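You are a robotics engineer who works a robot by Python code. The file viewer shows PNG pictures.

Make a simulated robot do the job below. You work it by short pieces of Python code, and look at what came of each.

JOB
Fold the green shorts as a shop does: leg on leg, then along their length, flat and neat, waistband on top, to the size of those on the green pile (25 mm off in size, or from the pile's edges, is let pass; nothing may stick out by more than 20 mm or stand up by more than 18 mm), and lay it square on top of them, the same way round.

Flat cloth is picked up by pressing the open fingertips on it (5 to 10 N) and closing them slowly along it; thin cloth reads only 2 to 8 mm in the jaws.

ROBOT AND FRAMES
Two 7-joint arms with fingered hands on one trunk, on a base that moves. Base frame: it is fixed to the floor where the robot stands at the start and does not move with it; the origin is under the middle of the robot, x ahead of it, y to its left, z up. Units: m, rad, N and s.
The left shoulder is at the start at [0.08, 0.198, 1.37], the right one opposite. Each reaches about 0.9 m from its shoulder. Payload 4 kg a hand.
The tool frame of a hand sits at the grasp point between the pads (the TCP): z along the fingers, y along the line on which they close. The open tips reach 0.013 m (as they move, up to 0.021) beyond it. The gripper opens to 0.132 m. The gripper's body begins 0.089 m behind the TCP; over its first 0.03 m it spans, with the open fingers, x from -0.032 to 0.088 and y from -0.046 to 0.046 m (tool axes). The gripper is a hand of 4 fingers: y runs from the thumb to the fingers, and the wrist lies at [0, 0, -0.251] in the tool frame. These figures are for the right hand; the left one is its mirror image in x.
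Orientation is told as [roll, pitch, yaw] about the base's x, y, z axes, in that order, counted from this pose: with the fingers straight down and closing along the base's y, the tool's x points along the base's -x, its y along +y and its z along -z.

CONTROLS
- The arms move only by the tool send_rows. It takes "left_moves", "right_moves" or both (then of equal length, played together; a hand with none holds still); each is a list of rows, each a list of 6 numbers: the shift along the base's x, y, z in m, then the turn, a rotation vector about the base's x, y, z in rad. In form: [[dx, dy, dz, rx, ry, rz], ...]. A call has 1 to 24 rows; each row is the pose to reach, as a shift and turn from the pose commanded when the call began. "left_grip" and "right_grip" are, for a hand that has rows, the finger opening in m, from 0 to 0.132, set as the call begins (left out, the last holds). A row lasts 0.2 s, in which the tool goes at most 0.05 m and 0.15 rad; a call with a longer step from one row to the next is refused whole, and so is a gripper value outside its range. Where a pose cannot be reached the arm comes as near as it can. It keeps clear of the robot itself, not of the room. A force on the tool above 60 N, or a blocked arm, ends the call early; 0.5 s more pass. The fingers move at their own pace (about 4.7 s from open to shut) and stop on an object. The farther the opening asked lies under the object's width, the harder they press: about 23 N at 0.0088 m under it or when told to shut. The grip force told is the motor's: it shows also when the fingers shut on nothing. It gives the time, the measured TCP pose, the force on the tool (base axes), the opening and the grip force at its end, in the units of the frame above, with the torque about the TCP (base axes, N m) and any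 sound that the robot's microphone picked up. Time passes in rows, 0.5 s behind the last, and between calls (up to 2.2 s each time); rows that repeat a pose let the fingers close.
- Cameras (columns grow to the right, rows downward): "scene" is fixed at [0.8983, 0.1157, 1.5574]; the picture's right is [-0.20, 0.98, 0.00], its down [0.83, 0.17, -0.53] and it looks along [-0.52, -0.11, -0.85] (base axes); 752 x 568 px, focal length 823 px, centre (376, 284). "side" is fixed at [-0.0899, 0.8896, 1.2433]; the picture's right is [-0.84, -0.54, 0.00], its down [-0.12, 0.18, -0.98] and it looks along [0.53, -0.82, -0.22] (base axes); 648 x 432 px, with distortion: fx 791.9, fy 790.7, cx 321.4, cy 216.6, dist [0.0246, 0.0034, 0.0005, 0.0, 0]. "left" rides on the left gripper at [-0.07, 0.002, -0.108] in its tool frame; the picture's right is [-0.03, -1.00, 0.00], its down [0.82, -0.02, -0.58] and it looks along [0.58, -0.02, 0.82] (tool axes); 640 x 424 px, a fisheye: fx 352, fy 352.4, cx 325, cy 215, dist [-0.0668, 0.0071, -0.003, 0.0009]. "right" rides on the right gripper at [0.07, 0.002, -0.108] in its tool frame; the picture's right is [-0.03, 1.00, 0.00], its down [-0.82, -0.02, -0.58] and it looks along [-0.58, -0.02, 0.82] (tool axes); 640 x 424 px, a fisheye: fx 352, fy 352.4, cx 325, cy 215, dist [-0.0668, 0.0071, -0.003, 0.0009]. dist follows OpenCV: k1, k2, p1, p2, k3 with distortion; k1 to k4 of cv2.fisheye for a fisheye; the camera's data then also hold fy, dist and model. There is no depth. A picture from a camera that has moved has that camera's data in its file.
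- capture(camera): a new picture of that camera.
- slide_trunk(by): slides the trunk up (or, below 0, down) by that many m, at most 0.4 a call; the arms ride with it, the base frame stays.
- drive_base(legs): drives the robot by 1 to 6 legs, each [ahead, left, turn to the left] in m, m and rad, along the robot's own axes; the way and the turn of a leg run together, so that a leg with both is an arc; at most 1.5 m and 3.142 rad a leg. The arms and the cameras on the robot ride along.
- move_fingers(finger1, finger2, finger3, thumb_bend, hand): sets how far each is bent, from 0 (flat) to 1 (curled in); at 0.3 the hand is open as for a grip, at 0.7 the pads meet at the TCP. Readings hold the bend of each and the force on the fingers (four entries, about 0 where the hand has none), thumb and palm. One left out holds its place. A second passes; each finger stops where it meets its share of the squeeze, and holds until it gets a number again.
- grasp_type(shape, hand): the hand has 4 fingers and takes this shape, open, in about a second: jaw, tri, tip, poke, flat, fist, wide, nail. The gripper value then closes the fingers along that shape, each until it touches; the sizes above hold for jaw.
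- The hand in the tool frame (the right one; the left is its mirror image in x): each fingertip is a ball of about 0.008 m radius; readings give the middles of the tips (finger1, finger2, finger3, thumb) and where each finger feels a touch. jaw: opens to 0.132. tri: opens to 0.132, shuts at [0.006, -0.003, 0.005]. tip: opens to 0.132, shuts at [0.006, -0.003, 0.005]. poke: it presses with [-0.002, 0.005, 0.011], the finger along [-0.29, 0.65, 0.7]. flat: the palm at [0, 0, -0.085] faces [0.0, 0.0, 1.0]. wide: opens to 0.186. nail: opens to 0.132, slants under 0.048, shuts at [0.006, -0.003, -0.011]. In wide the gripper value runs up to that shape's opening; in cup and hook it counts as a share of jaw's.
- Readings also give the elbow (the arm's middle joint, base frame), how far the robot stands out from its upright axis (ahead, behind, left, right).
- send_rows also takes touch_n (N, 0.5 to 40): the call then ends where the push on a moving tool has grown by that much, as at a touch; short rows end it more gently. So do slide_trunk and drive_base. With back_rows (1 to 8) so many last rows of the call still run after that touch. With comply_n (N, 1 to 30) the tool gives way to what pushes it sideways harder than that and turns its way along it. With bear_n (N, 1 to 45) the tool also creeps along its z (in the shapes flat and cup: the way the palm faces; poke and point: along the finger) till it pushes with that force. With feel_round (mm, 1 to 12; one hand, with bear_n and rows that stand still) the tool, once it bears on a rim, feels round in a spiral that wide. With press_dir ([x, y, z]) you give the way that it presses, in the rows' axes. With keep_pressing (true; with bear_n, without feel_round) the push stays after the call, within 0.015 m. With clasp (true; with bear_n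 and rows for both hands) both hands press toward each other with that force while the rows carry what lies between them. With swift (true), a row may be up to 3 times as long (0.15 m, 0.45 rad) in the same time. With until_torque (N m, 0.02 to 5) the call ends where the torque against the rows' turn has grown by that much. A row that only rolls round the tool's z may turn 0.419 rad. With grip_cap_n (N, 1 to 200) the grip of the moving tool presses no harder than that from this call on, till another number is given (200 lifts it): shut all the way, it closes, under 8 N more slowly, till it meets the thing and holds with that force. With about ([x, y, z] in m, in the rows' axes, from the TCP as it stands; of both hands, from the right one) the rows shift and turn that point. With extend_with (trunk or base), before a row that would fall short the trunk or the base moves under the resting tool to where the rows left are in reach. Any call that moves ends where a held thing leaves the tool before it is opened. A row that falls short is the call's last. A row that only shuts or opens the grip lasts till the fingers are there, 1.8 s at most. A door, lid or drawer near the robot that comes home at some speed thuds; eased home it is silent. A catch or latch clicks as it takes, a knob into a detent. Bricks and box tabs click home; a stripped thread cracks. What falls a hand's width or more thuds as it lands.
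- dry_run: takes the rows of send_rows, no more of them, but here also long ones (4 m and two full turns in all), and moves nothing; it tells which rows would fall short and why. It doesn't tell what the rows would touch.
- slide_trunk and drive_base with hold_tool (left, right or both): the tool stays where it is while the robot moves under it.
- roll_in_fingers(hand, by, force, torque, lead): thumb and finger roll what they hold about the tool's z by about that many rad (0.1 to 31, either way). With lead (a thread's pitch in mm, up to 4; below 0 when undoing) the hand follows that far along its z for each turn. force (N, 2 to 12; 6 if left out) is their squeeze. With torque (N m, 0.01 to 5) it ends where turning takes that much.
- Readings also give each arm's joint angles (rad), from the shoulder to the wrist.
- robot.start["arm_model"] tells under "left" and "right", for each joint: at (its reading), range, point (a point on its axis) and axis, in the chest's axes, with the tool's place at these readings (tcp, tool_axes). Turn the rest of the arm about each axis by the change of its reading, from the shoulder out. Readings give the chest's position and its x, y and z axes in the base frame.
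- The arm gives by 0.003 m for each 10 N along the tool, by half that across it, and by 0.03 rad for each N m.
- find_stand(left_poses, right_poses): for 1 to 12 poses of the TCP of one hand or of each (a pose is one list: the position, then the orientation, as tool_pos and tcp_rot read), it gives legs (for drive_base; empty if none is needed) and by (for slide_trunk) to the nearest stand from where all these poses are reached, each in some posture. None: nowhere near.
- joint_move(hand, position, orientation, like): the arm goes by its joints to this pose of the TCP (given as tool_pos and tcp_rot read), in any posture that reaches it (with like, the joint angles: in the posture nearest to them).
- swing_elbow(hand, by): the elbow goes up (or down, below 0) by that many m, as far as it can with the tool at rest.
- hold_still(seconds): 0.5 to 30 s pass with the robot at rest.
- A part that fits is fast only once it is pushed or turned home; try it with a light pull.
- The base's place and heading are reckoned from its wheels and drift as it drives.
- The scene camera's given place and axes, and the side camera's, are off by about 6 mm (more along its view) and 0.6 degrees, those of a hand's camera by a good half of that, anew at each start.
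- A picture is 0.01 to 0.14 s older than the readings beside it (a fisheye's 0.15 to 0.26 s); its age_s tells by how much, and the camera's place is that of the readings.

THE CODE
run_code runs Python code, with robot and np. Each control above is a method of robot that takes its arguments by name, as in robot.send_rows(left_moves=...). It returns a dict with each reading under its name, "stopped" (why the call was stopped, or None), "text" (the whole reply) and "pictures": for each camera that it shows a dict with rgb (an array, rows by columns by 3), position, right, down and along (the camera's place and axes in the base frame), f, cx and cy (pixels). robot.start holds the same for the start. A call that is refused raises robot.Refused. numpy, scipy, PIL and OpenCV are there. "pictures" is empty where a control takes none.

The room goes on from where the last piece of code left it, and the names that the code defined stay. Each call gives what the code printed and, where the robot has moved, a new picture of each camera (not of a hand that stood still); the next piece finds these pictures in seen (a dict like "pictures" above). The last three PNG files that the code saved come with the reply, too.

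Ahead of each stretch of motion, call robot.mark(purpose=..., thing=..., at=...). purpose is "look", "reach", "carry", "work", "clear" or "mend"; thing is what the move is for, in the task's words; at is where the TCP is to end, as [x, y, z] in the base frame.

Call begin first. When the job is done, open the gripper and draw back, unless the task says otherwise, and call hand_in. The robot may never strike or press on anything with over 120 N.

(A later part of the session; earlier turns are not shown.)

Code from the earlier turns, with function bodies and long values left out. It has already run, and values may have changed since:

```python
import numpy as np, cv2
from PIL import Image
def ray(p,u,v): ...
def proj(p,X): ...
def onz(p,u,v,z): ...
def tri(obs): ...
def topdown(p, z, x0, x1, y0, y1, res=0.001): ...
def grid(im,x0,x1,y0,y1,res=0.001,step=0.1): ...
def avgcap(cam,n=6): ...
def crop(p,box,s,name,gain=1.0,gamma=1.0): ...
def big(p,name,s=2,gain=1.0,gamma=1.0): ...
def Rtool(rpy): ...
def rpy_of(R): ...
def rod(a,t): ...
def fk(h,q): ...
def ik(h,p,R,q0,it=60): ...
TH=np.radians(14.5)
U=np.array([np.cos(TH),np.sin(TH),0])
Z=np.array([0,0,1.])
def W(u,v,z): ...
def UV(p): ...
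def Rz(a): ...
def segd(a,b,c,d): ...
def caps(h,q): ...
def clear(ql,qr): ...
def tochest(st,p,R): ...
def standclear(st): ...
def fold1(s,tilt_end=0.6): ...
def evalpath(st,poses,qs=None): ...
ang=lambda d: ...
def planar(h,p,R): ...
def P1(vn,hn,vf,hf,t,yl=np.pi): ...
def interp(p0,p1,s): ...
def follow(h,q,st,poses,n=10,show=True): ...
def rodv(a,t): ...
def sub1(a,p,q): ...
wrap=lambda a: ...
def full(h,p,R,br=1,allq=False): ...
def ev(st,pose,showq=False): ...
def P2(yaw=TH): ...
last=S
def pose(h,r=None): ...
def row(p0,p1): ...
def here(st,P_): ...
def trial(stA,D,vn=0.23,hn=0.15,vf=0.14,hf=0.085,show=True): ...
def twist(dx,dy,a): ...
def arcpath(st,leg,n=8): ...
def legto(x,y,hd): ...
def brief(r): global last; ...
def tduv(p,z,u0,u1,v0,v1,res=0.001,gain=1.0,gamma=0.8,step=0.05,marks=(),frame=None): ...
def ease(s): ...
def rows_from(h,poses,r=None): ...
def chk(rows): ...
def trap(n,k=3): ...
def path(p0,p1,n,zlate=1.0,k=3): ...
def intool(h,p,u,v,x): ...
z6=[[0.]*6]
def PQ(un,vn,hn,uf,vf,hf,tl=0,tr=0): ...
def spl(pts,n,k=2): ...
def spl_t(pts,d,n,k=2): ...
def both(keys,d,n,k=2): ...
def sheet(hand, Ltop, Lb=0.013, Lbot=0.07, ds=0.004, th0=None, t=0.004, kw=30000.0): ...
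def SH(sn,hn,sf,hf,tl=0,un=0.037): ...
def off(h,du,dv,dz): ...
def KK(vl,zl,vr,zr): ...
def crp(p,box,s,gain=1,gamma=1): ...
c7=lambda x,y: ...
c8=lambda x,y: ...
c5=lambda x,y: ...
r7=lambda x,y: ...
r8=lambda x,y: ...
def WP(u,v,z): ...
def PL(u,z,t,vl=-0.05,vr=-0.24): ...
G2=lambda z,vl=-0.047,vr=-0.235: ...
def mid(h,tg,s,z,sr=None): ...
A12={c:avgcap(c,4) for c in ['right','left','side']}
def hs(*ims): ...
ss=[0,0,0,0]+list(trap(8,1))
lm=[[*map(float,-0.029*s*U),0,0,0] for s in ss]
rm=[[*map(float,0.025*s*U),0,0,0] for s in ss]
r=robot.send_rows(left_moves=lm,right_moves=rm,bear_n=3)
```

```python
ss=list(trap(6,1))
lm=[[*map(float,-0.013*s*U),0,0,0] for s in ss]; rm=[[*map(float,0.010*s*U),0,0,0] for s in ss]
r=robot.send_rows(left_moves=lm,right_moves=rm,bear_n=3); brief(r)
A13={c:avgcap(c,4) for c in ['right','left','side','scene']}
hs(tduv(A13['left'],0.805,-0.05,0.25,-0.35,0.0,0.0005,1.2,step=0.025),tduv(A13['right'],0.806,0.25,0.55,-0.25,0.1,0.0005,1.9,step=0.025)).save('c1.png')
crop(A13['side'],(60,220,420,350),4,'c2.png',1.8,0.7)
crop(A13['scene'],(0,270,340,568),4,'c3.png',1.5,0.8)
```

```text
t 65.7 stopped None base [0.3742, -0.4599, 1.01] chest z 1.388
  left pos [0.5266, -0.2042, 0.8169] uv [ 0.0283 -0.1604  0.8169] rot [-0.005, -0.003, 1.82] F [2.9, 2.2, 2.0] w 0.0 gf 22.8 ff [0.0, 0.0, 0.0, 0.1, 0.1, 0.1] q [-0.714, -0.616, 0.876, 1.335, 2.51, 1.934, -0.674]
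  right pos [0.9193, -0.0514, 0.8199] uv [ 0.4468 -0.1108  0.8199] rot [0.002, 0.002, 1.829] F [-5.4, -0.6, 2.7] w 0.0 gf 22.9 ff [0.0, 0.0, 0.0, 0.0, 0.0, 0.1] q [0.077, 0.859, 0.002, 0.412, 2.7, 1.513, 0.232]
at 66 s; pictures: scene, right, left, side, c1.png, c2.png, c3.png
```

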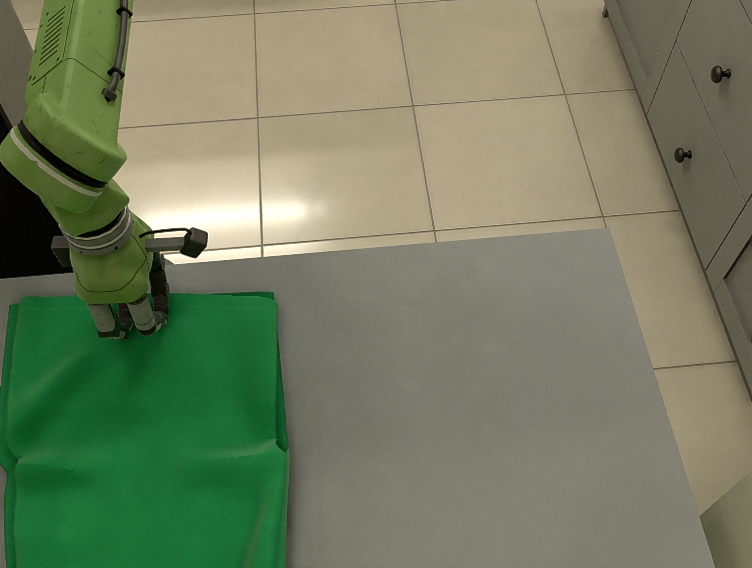

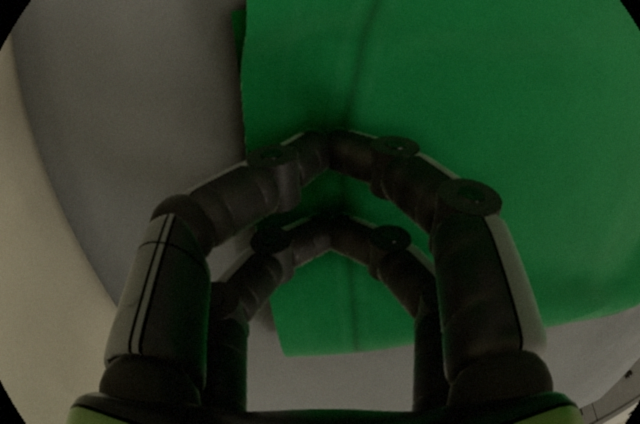

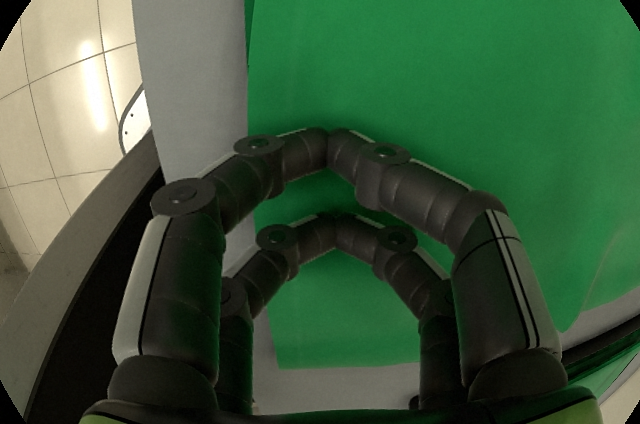

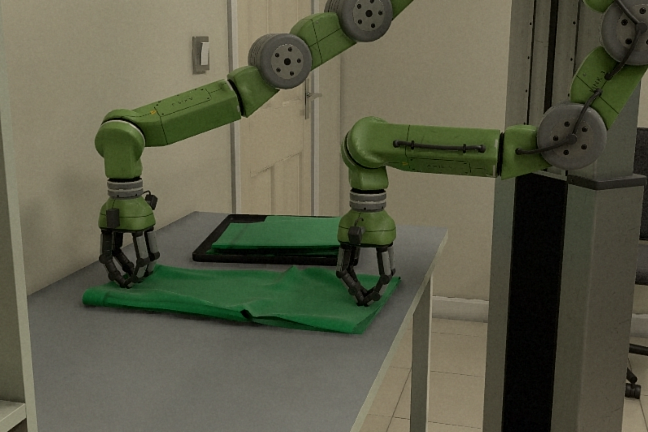

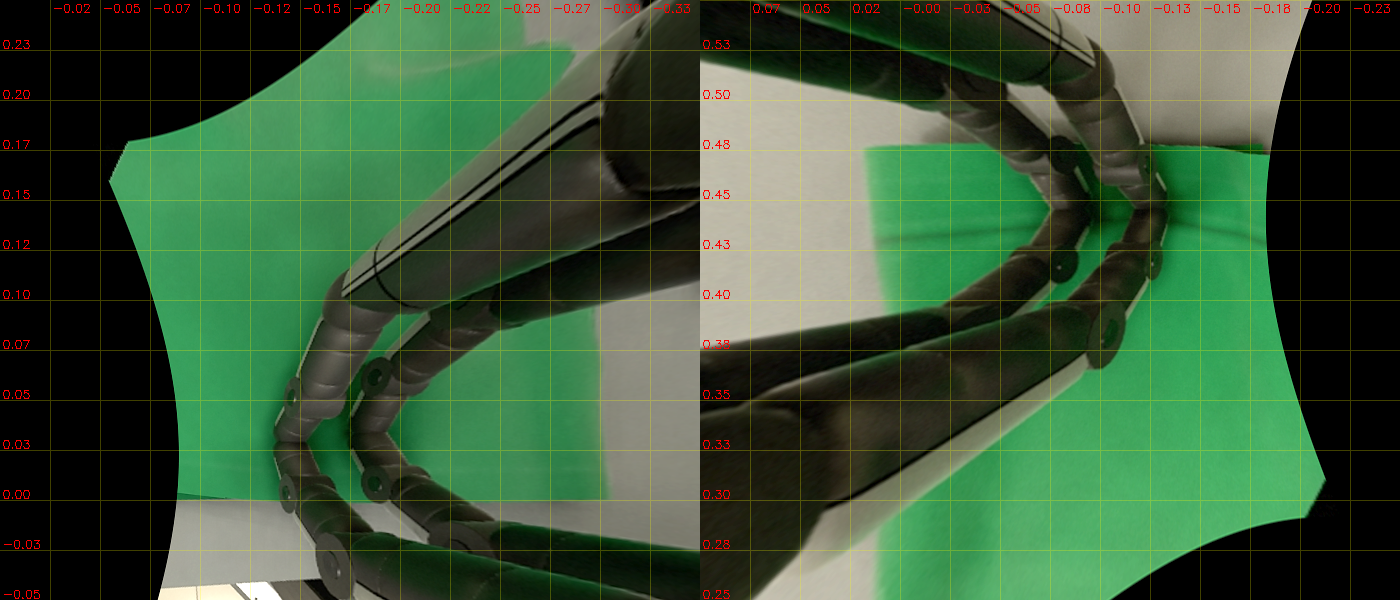

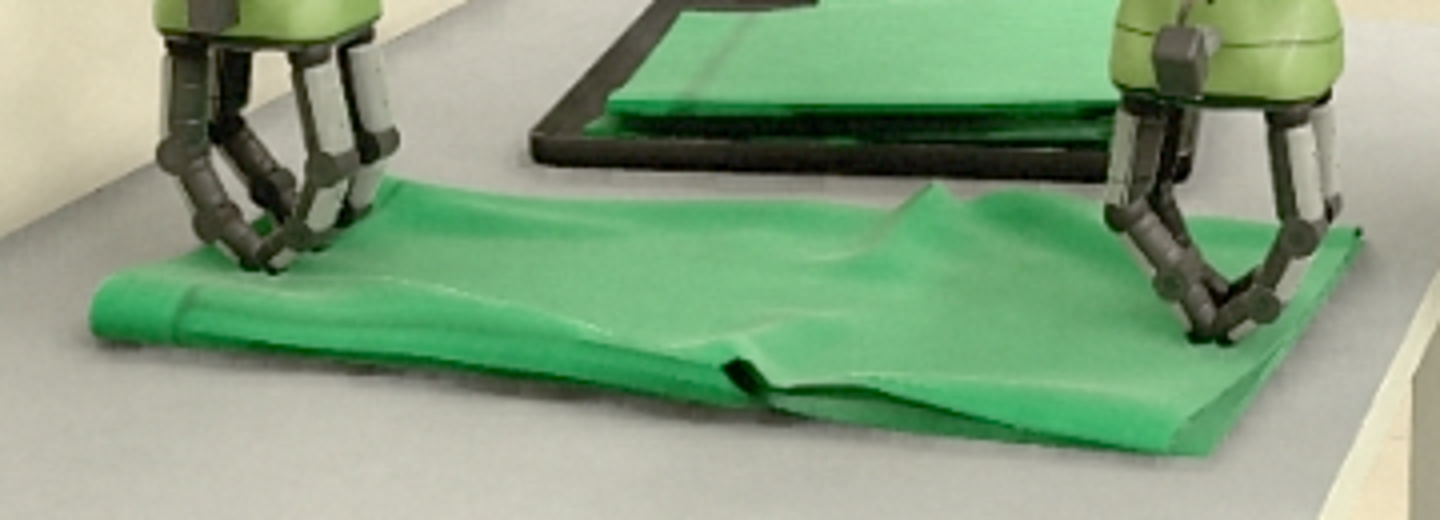

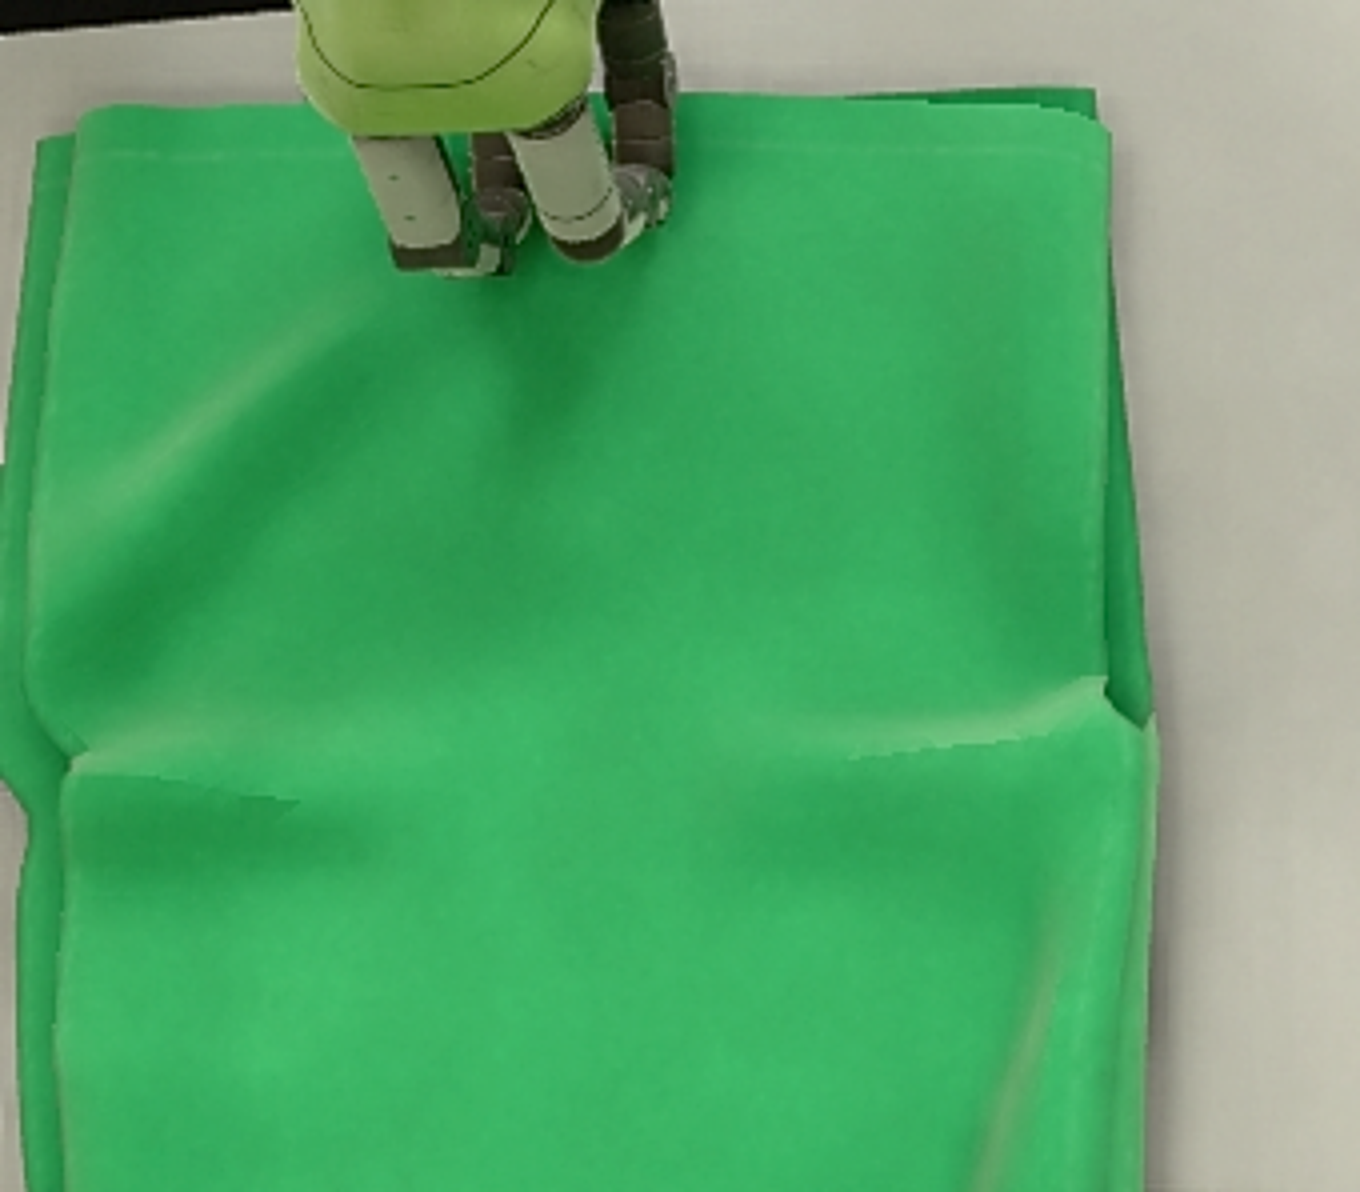

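```python
def GP(um,vm,z,yaw,tilt,side,pitch=0.0):
    # (um,vm): middle between the two OUTER tips; side=+1 left (outer is +v), -1 right
    c=Rz(TH+yaw)@np.array([1.,0,0]); n=np.cross(Z,c)
    R=rod(n,pitch)@rod(c,-side*tilt)@Rtool([0,0,TH+yaw+np.pi/2])
    outer=-side*0.018*R[:,0]+0.005*R[:,2]     # tool x points to -v
    if (outer@n)*side<0: outer=side*0.018*R[:,0]+0.005*R[:,2]
    return (W(um,vm,z)-outer,R)               # z: height of the outer tips' middles
g=[GP(0.2,-0.012,0.852,0.0,0.11,+1,-0.028),GP(0.2,-0.2745,0.852,np.radians(14),0.13,-1)]
for h,(p,R) in zip(('left','right'),g):
    print(h,UV(p),[UV(p+R@np.array([a,b,0.005])).round(4).tolist() for a in (-.018,.018) for b in (-.041,.041)])
keys=[[off('left',0.003,0,0.028),off('right',-0.003,0,0.032)],[mid('left',g[0],0.5,0.872),mid('right',g[1],0.5,0.878)],g]
lm,rm=both(keys,[0,0.17,0.58,1],13,1)
t=robot.dry_run(left_moves=lm,right_moves=rm)['text']; print(t)
if t.startswith('every'):
    robot.mark(purpose='reach',thing='green shorts: both legs at their side edges on the cross fold line',at=[float(x) for x in g[0][0]-0.04*Z])
    r=robot.send_rows(left_moves=lm,right_moves=rm,left_grip=0.066,right_grip=0.066); brief(r)
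```

```text
left [ 0.1998 -0.0293  0.8589] [[0.241, -0.012, 0.8531], [0.159, -0.012, 0.8509], [0.2409, -0.0478, 0.8571], [0.1589, -0.0478, 0.8548]]
right [ 0.1958 -0.2578  0.8593] [[0.2311, -0.2299, 0.8567], [0.1516, -0.2498, 0.8567], [0.2398, -0.2646, 0.852], [0.1602, -0.2844, 0.852]]
steps (np.float64(0.028), np.float64(0.0154)) (np.float64(0.0377), np.float64(0.0364))
every row is in reach
left fingertips at the last pose, as now bent (base frame): [[0.647, -0.02, 0.849], [0.659, -0.054, 0.853], [0.669, -0.051, 0.853], [0.656, -0.017, 0.849]]
right fingertips at the last pose, as now bent (base frame): [[0.717, -0.275, 0.851], [0.699, -0.245, 0.856], [0.708, -0.24, 0.856], [0.725, -0.272, 0.852]]
t 68.8 stopped None base [0.3742, -0.4599, 1.01] chest z 1.3879
  left pos [0.6574, -0.0349, 0.8555] uv [ 0.1974 -0.0292  0.8555] rot [-0.024, 0.11, 1.822] F [0.6, 1.1, -1.2] w 0.0656 gf 0.0 ff [0.0, 0.0, 0.1, 0.0, 0.1, 0.1] q [-0.391, 0.161, 0.682, 0.744, 2.615, 1.957, -1.002]
  right pos [0.7135, -0.2575, 0.8587] uv [ 0.1959 -0.2588  0.8587] rot [-0.005, -0.134, 2.067] F [0.4, 1.4, -0.8] w 0.0654 gf 0.1 ff [0.0, 0.0, 0.0, 0.0, 0.0, 0.0] q [0.028, -0.663, 0.757, 1.649, 2.564, 2.059, -0.194]
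at 69 s; pictures: scene, right, left, side
```

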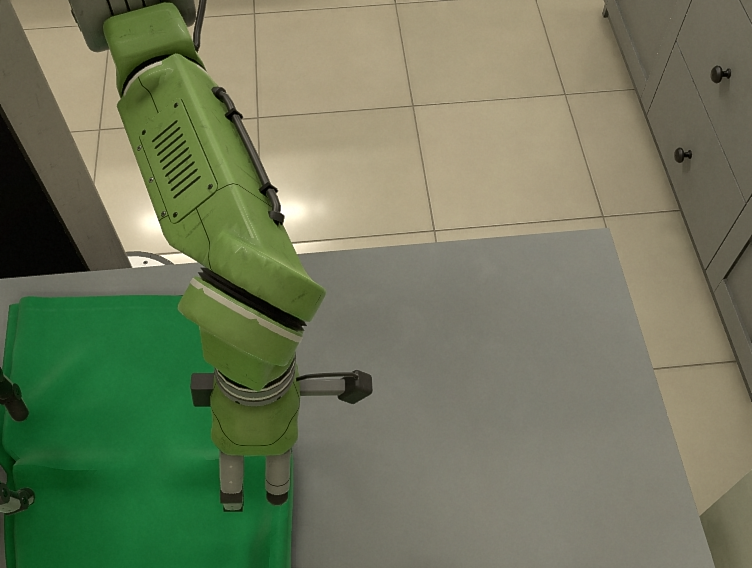

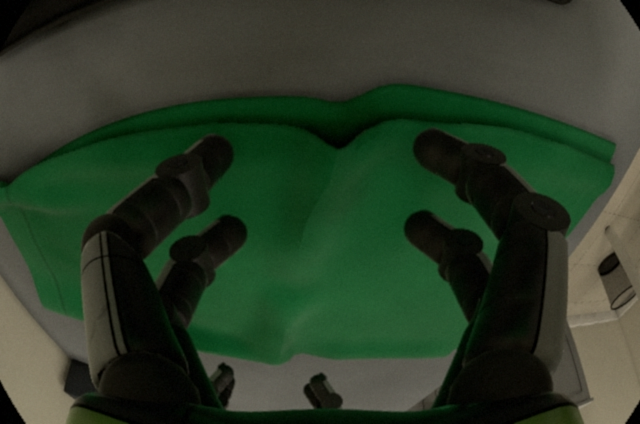

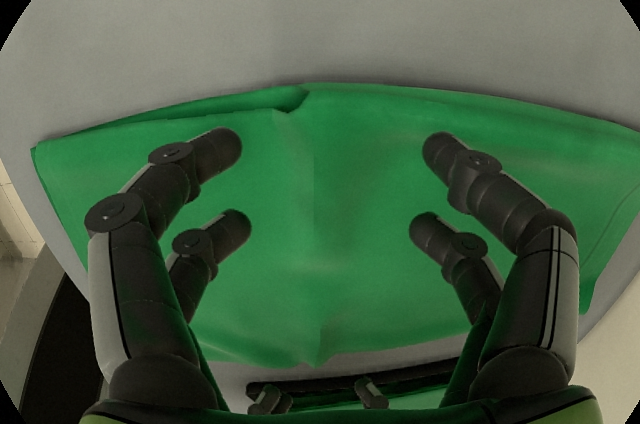

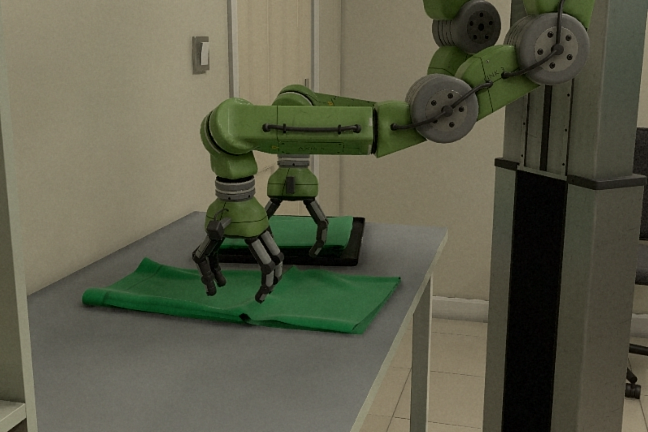

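```python
A14={c:avgcap(c,6) for c in ['right','left']}
mL=[(0.241,-0.012),(0.159,-0.012),(0.241,-0.048),(0.159,-0.048)]; mR=[(0.2311,-0.2299),(0.1516,-0.2498),(0.2398,-0.2646),(0.1602,-0.2844)]
hs(tduv(A14['left'],0.806,0.1,0.3,-0.08,0.04,0.00025,1.3,step=0.02,marks=mL),tduv(A14['right'],0.805,0.1,0.3,-0.33,-0.2,0.00025,2.4,step=0.02,marks=mR)).save('c1.png')
# calibrate: where do the fingertips show, against where they are told to be
for h in ('left','right'):
    p,R=pose(h); tips=np.array(last[h+'_fingertips'])@R.T+p; uv=proj(A14[h],tips); im=crp(A14[h],(160,90,480,270),4,2.0,0.7)
    for a,b in uv: cv2.circle(im,(int((a-160+0.5)*4),int((b-90+0.5)*4)),5,(255,0,0),-1)
    Image.fromarray(im).save('c2.png' if h=='left' else 'c3.png')
```

```text
at 69 s; pictures: c1.png, c2.png, c3.png
```

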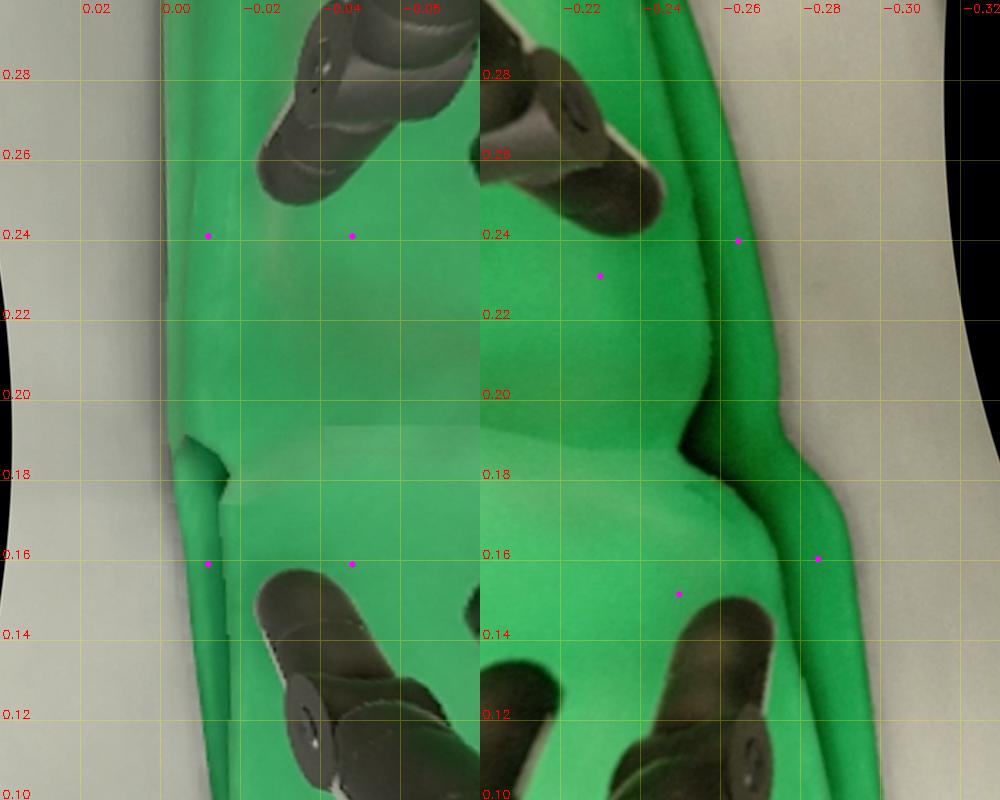

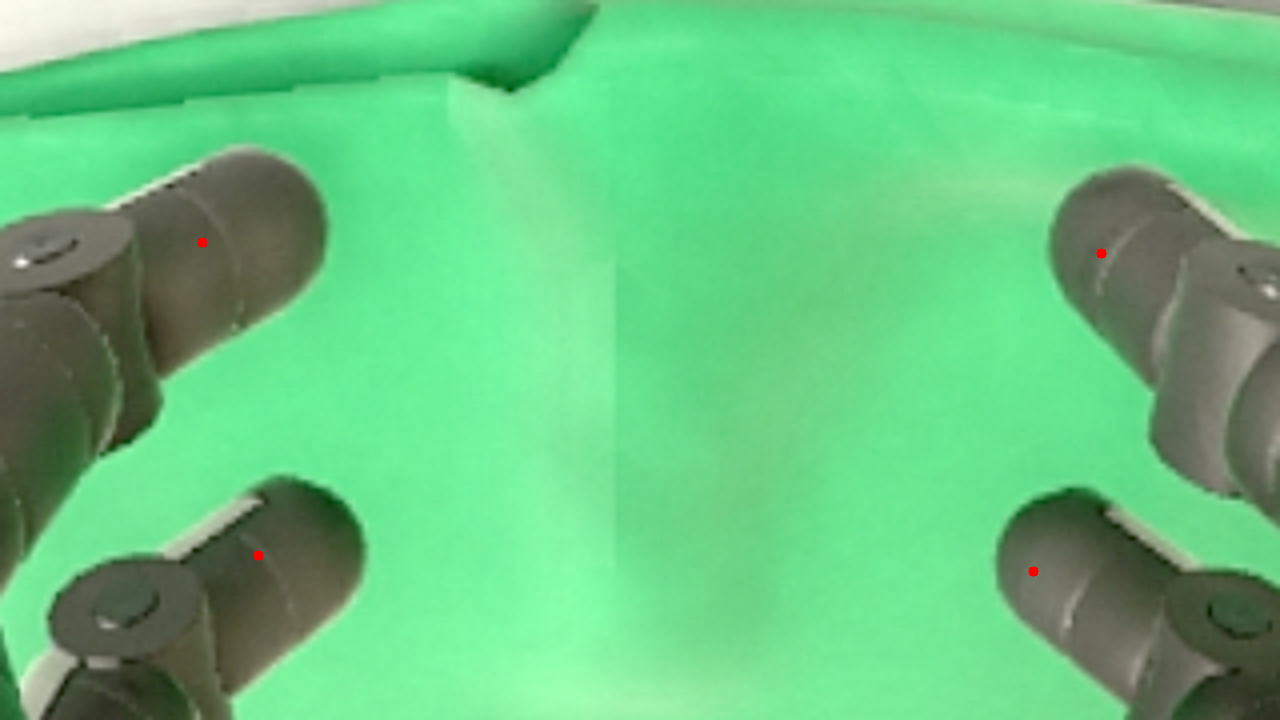

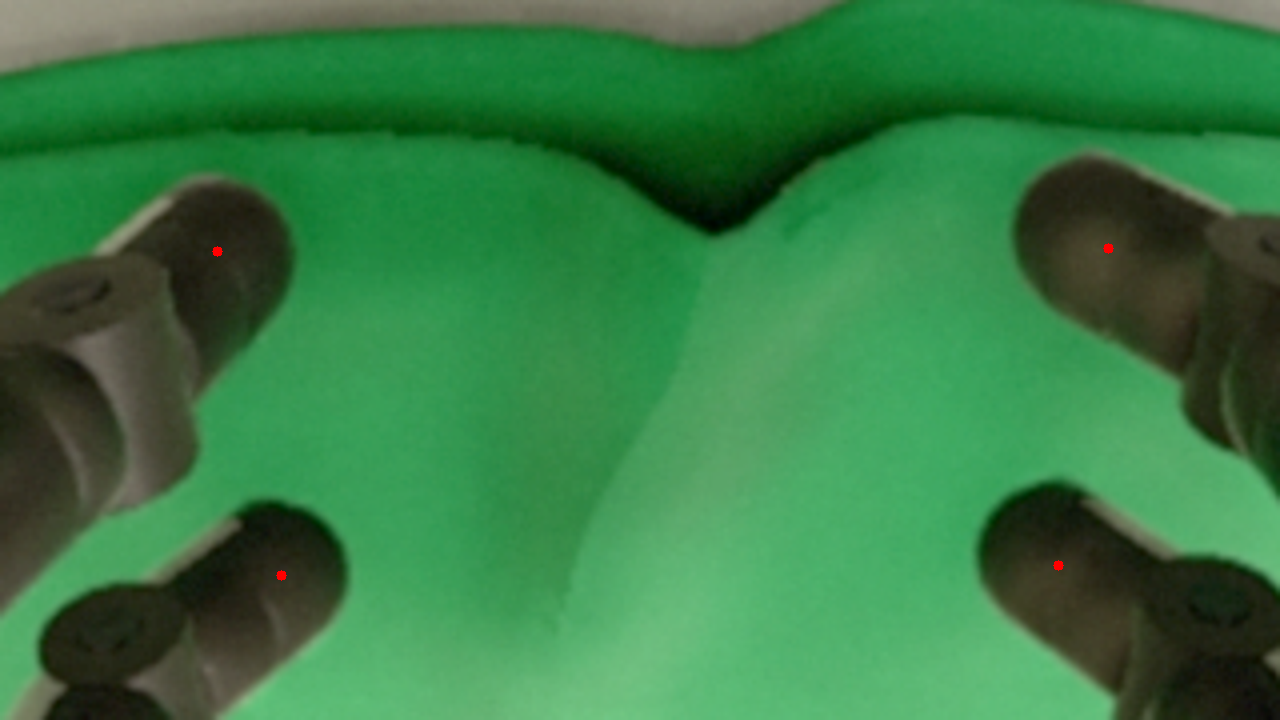

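```python
g=[GP(0.2,-0.009,0.817,0.0,0.11,+1,-0.028),GP(0.2,-0.276,0.817,np.radians(16),0.13,-1)]
g0=[GP(0.2,-0.006,0.83,0.0,0.11,+1,-0.028),GP(0.2,-0.279,0.83,np.radians(16),0.13,-1)]
lm,rm=both([g0,g],[0,0.55,1],5,1)
r=robot.send_rows(left_moves=lm,right_moves=rm); brief(r)
r=robot.send_rows(left_moves=z6*5,right_moves=z6*5,bear_n=5); brief(r)
A15={c:avgcap(c,4) for c in ['right','left']}
Image.fromarray(np.vstack([crp(A15['left'],(160,80,480,270),4,1.8,0.7),crp(A15['right'],(160,80,480,270),4,3.0,0.65)])).save('c1.png')
```

```text
steps (np.float64(0.0091), np.float64(0.0022)) (np.float64(0.01), np.float64(0.0196))
t 70.3 stopped None base [0.3742, -0.4599, 1.01] chest z 1.3879
  left pos [0.6596, -0.032, 0.8246] uv [ 0.2002 -0.027   0.8246] rot [-0.028, 0.108, 1.82] F [-2.2, -0.9, 0.8] w 0.0656 gf 0.0 ff [0.0, 0.0, 0.1, 0.1, 0.0, 0.0] q [-0.387, 0.223, 0.574, 0.702, 2.677, 1.827, -0.953]
  right pos [0.7132, -0.2582, 0.8233] uv [ 0.1955 -0.2594  0.8233] rot [0.004, -0.126, 2.103] F [-1.7, -0.6, 0.2] w 0.0654 gf 0.0 ff [0.0, 0.0, 0.0, 0.0, 0.0, 0.0] q [0.028, -0.609, 0.679, 1.58, 2.623, 1.946, -0.18]
t 71.8 stopped None base [0.3742, -0.4599, 1.01] chest z 1.388
  left pos [0.6604, -0.0326, 0.8191] uv [ 0.2008 -0.0278  0.8191] rot [-0.035, 0.106, 1.819] F [0.5, -0.3, 5.0] w 0.066 gf 0.1 ff [0.0, 0.1, 0.1, 0.0, 0.0, 0.0] q [-0.389, 0.234, 0.553, 0.696, 2.693, 1.798, -0.941]
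  right pos [0.7128, -0.2578, 0.8178] uv [ 0.1952 -0.2589  0.8178] rot [0.004, -0.126, 2.103] F [-1.0, -1.7, 5.7] w 0.0654 gf 0.1 ff [0.0, 0.0, 0.0, 0.1, 0.1, 0.0] q [0.024, -0.597, 0.665, 1.566, 2.63, 1.927, -0.169]
at 72 s; pictures: scene, right, left, side, c1.png
```

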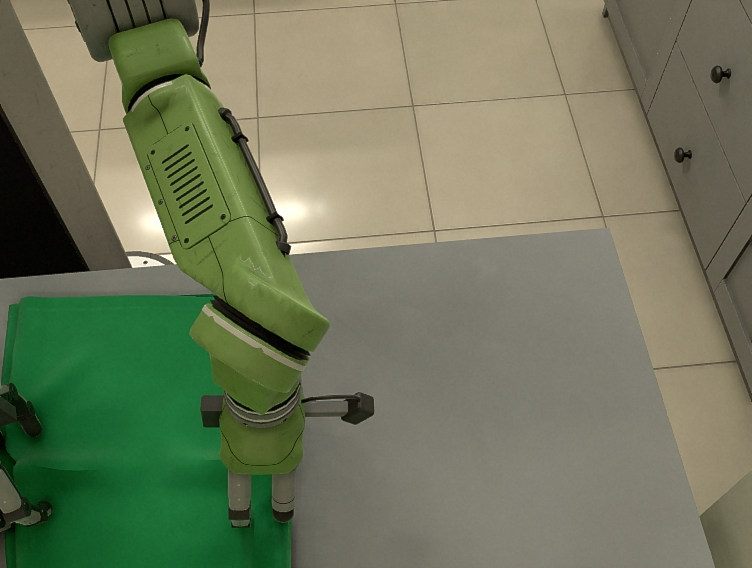

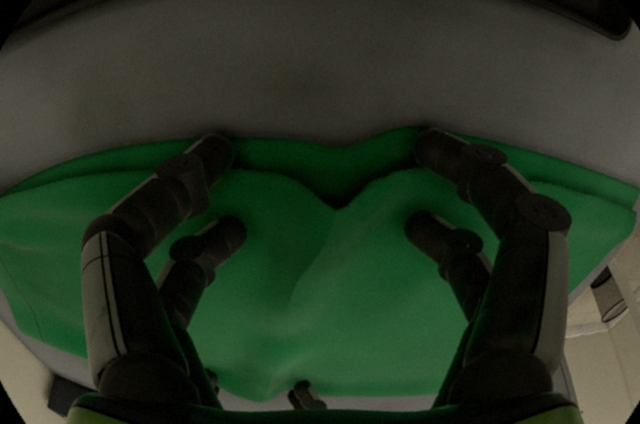

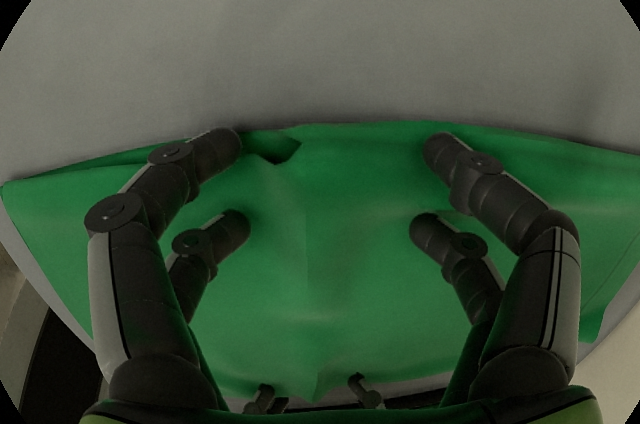

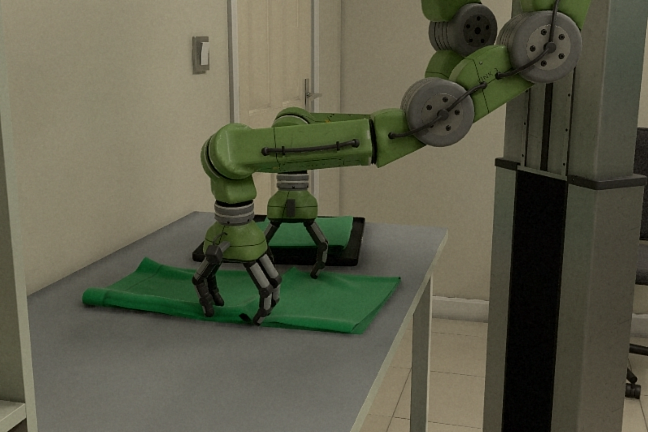

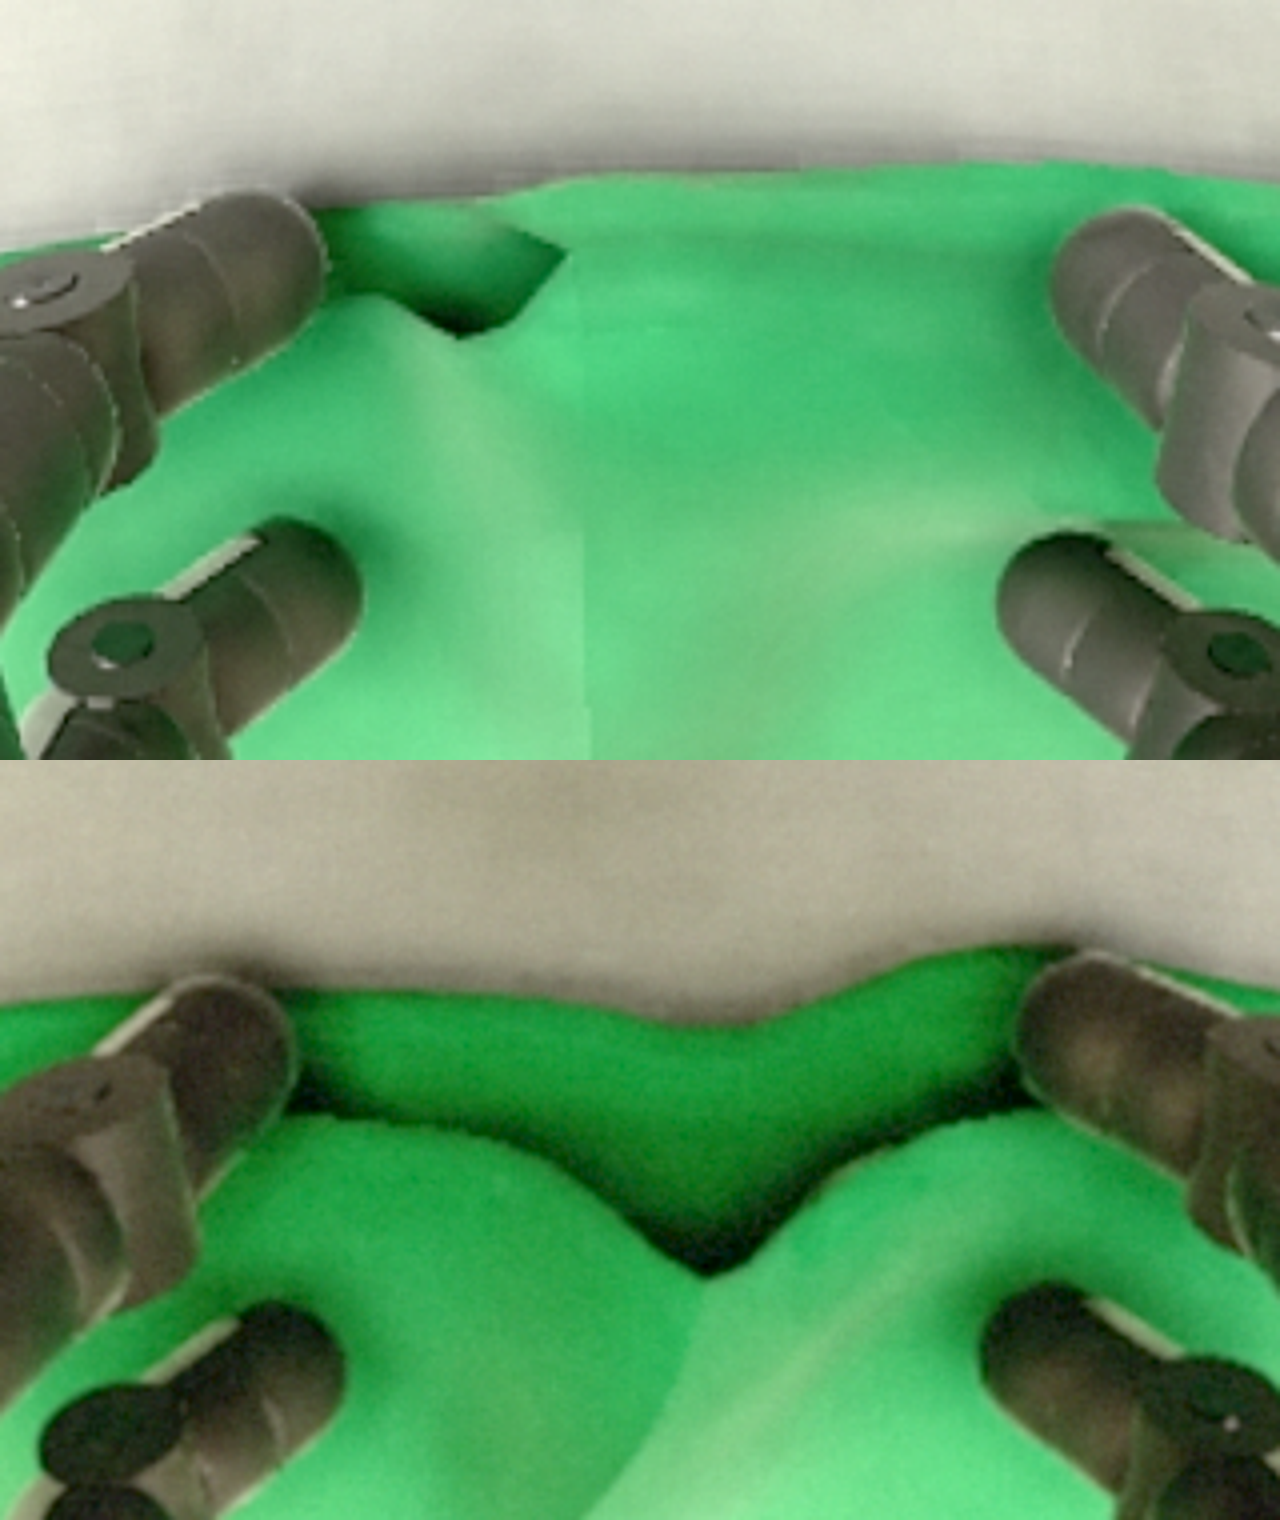

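```python
robot.mark(purpose='work',thing='green shorts: pinch up the cross fold through both legs',at=[float(x) for x in last['left_tool_pos']])
r=robot.send_rows(left_moves=z6*12,right_moves=z6*12,bear_n=5,left_grip=0.0,right_grip=0.0); brief(r); print(r['left_fingertips'],r['right_fingertips'])
A16={c:avgcap(c,4) for c in ['right','left','side']}
Image.fromarray(np.vstack([crp(A16['left'],(160,60,480,270),4,1.8,0.7),crp(A16['right'],(160,60,480,270),4,3.0,0.65)])).save('c1.png')
crop(A16['side'],(60,220,420,350),4,'c2.png',1.8,0.7)
```

```text
t 75.7 stopped stopped in row 1 (right hand): the held thing left the tool; the commanded pose is now the measured one base [0.3742, -0.4599, 1.01] chest z 1.3878
  left pos [0.6613, -0.0322, 0.8194] uv [ 0.2018 -0.0276  0.8194] rot [-0.031, 0.108, 1.824] F [1.5, -0.4, -0.6] w 0.0166 gf 23.1 ff [0.0, 0.0, 0.1, 0.0, 0.1, 0.0] q [-0.389, 0.236, 0.555, 0.695, 2.69, 1.805, -0.937]
  right pos [0.7144, -0.2557, 0.8183] uv [ 0.1973 -0.2573  0.8183] rot [-0.002, -0.131, 2.103] F [-1.4, 0.4, 1.2] w 0.003 gf 0.3 ff [0.1, 0.1, 0.0, 0.1, 0.1, 0.0] q [0.028, -0.597, 0.665, 1.571, 2.637, 1.92, -0.169]
[[-0.0183, -0.0061, 0.0012], [0.0182, 0.0083, 0.0058], [0.0175, -0.0082, 0.0059], [-0.0179, -0.023, 0.0036]] [[0.0179, 0.018, 0.0053], [-0.0179, 0.009, 0.0058], [-0.0178, -0.0089, 0.007], [0.0194, -0.0085, 0.0043]]
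at 76 s; pictures: scene, right, left, side, c1.png, c2.png
```

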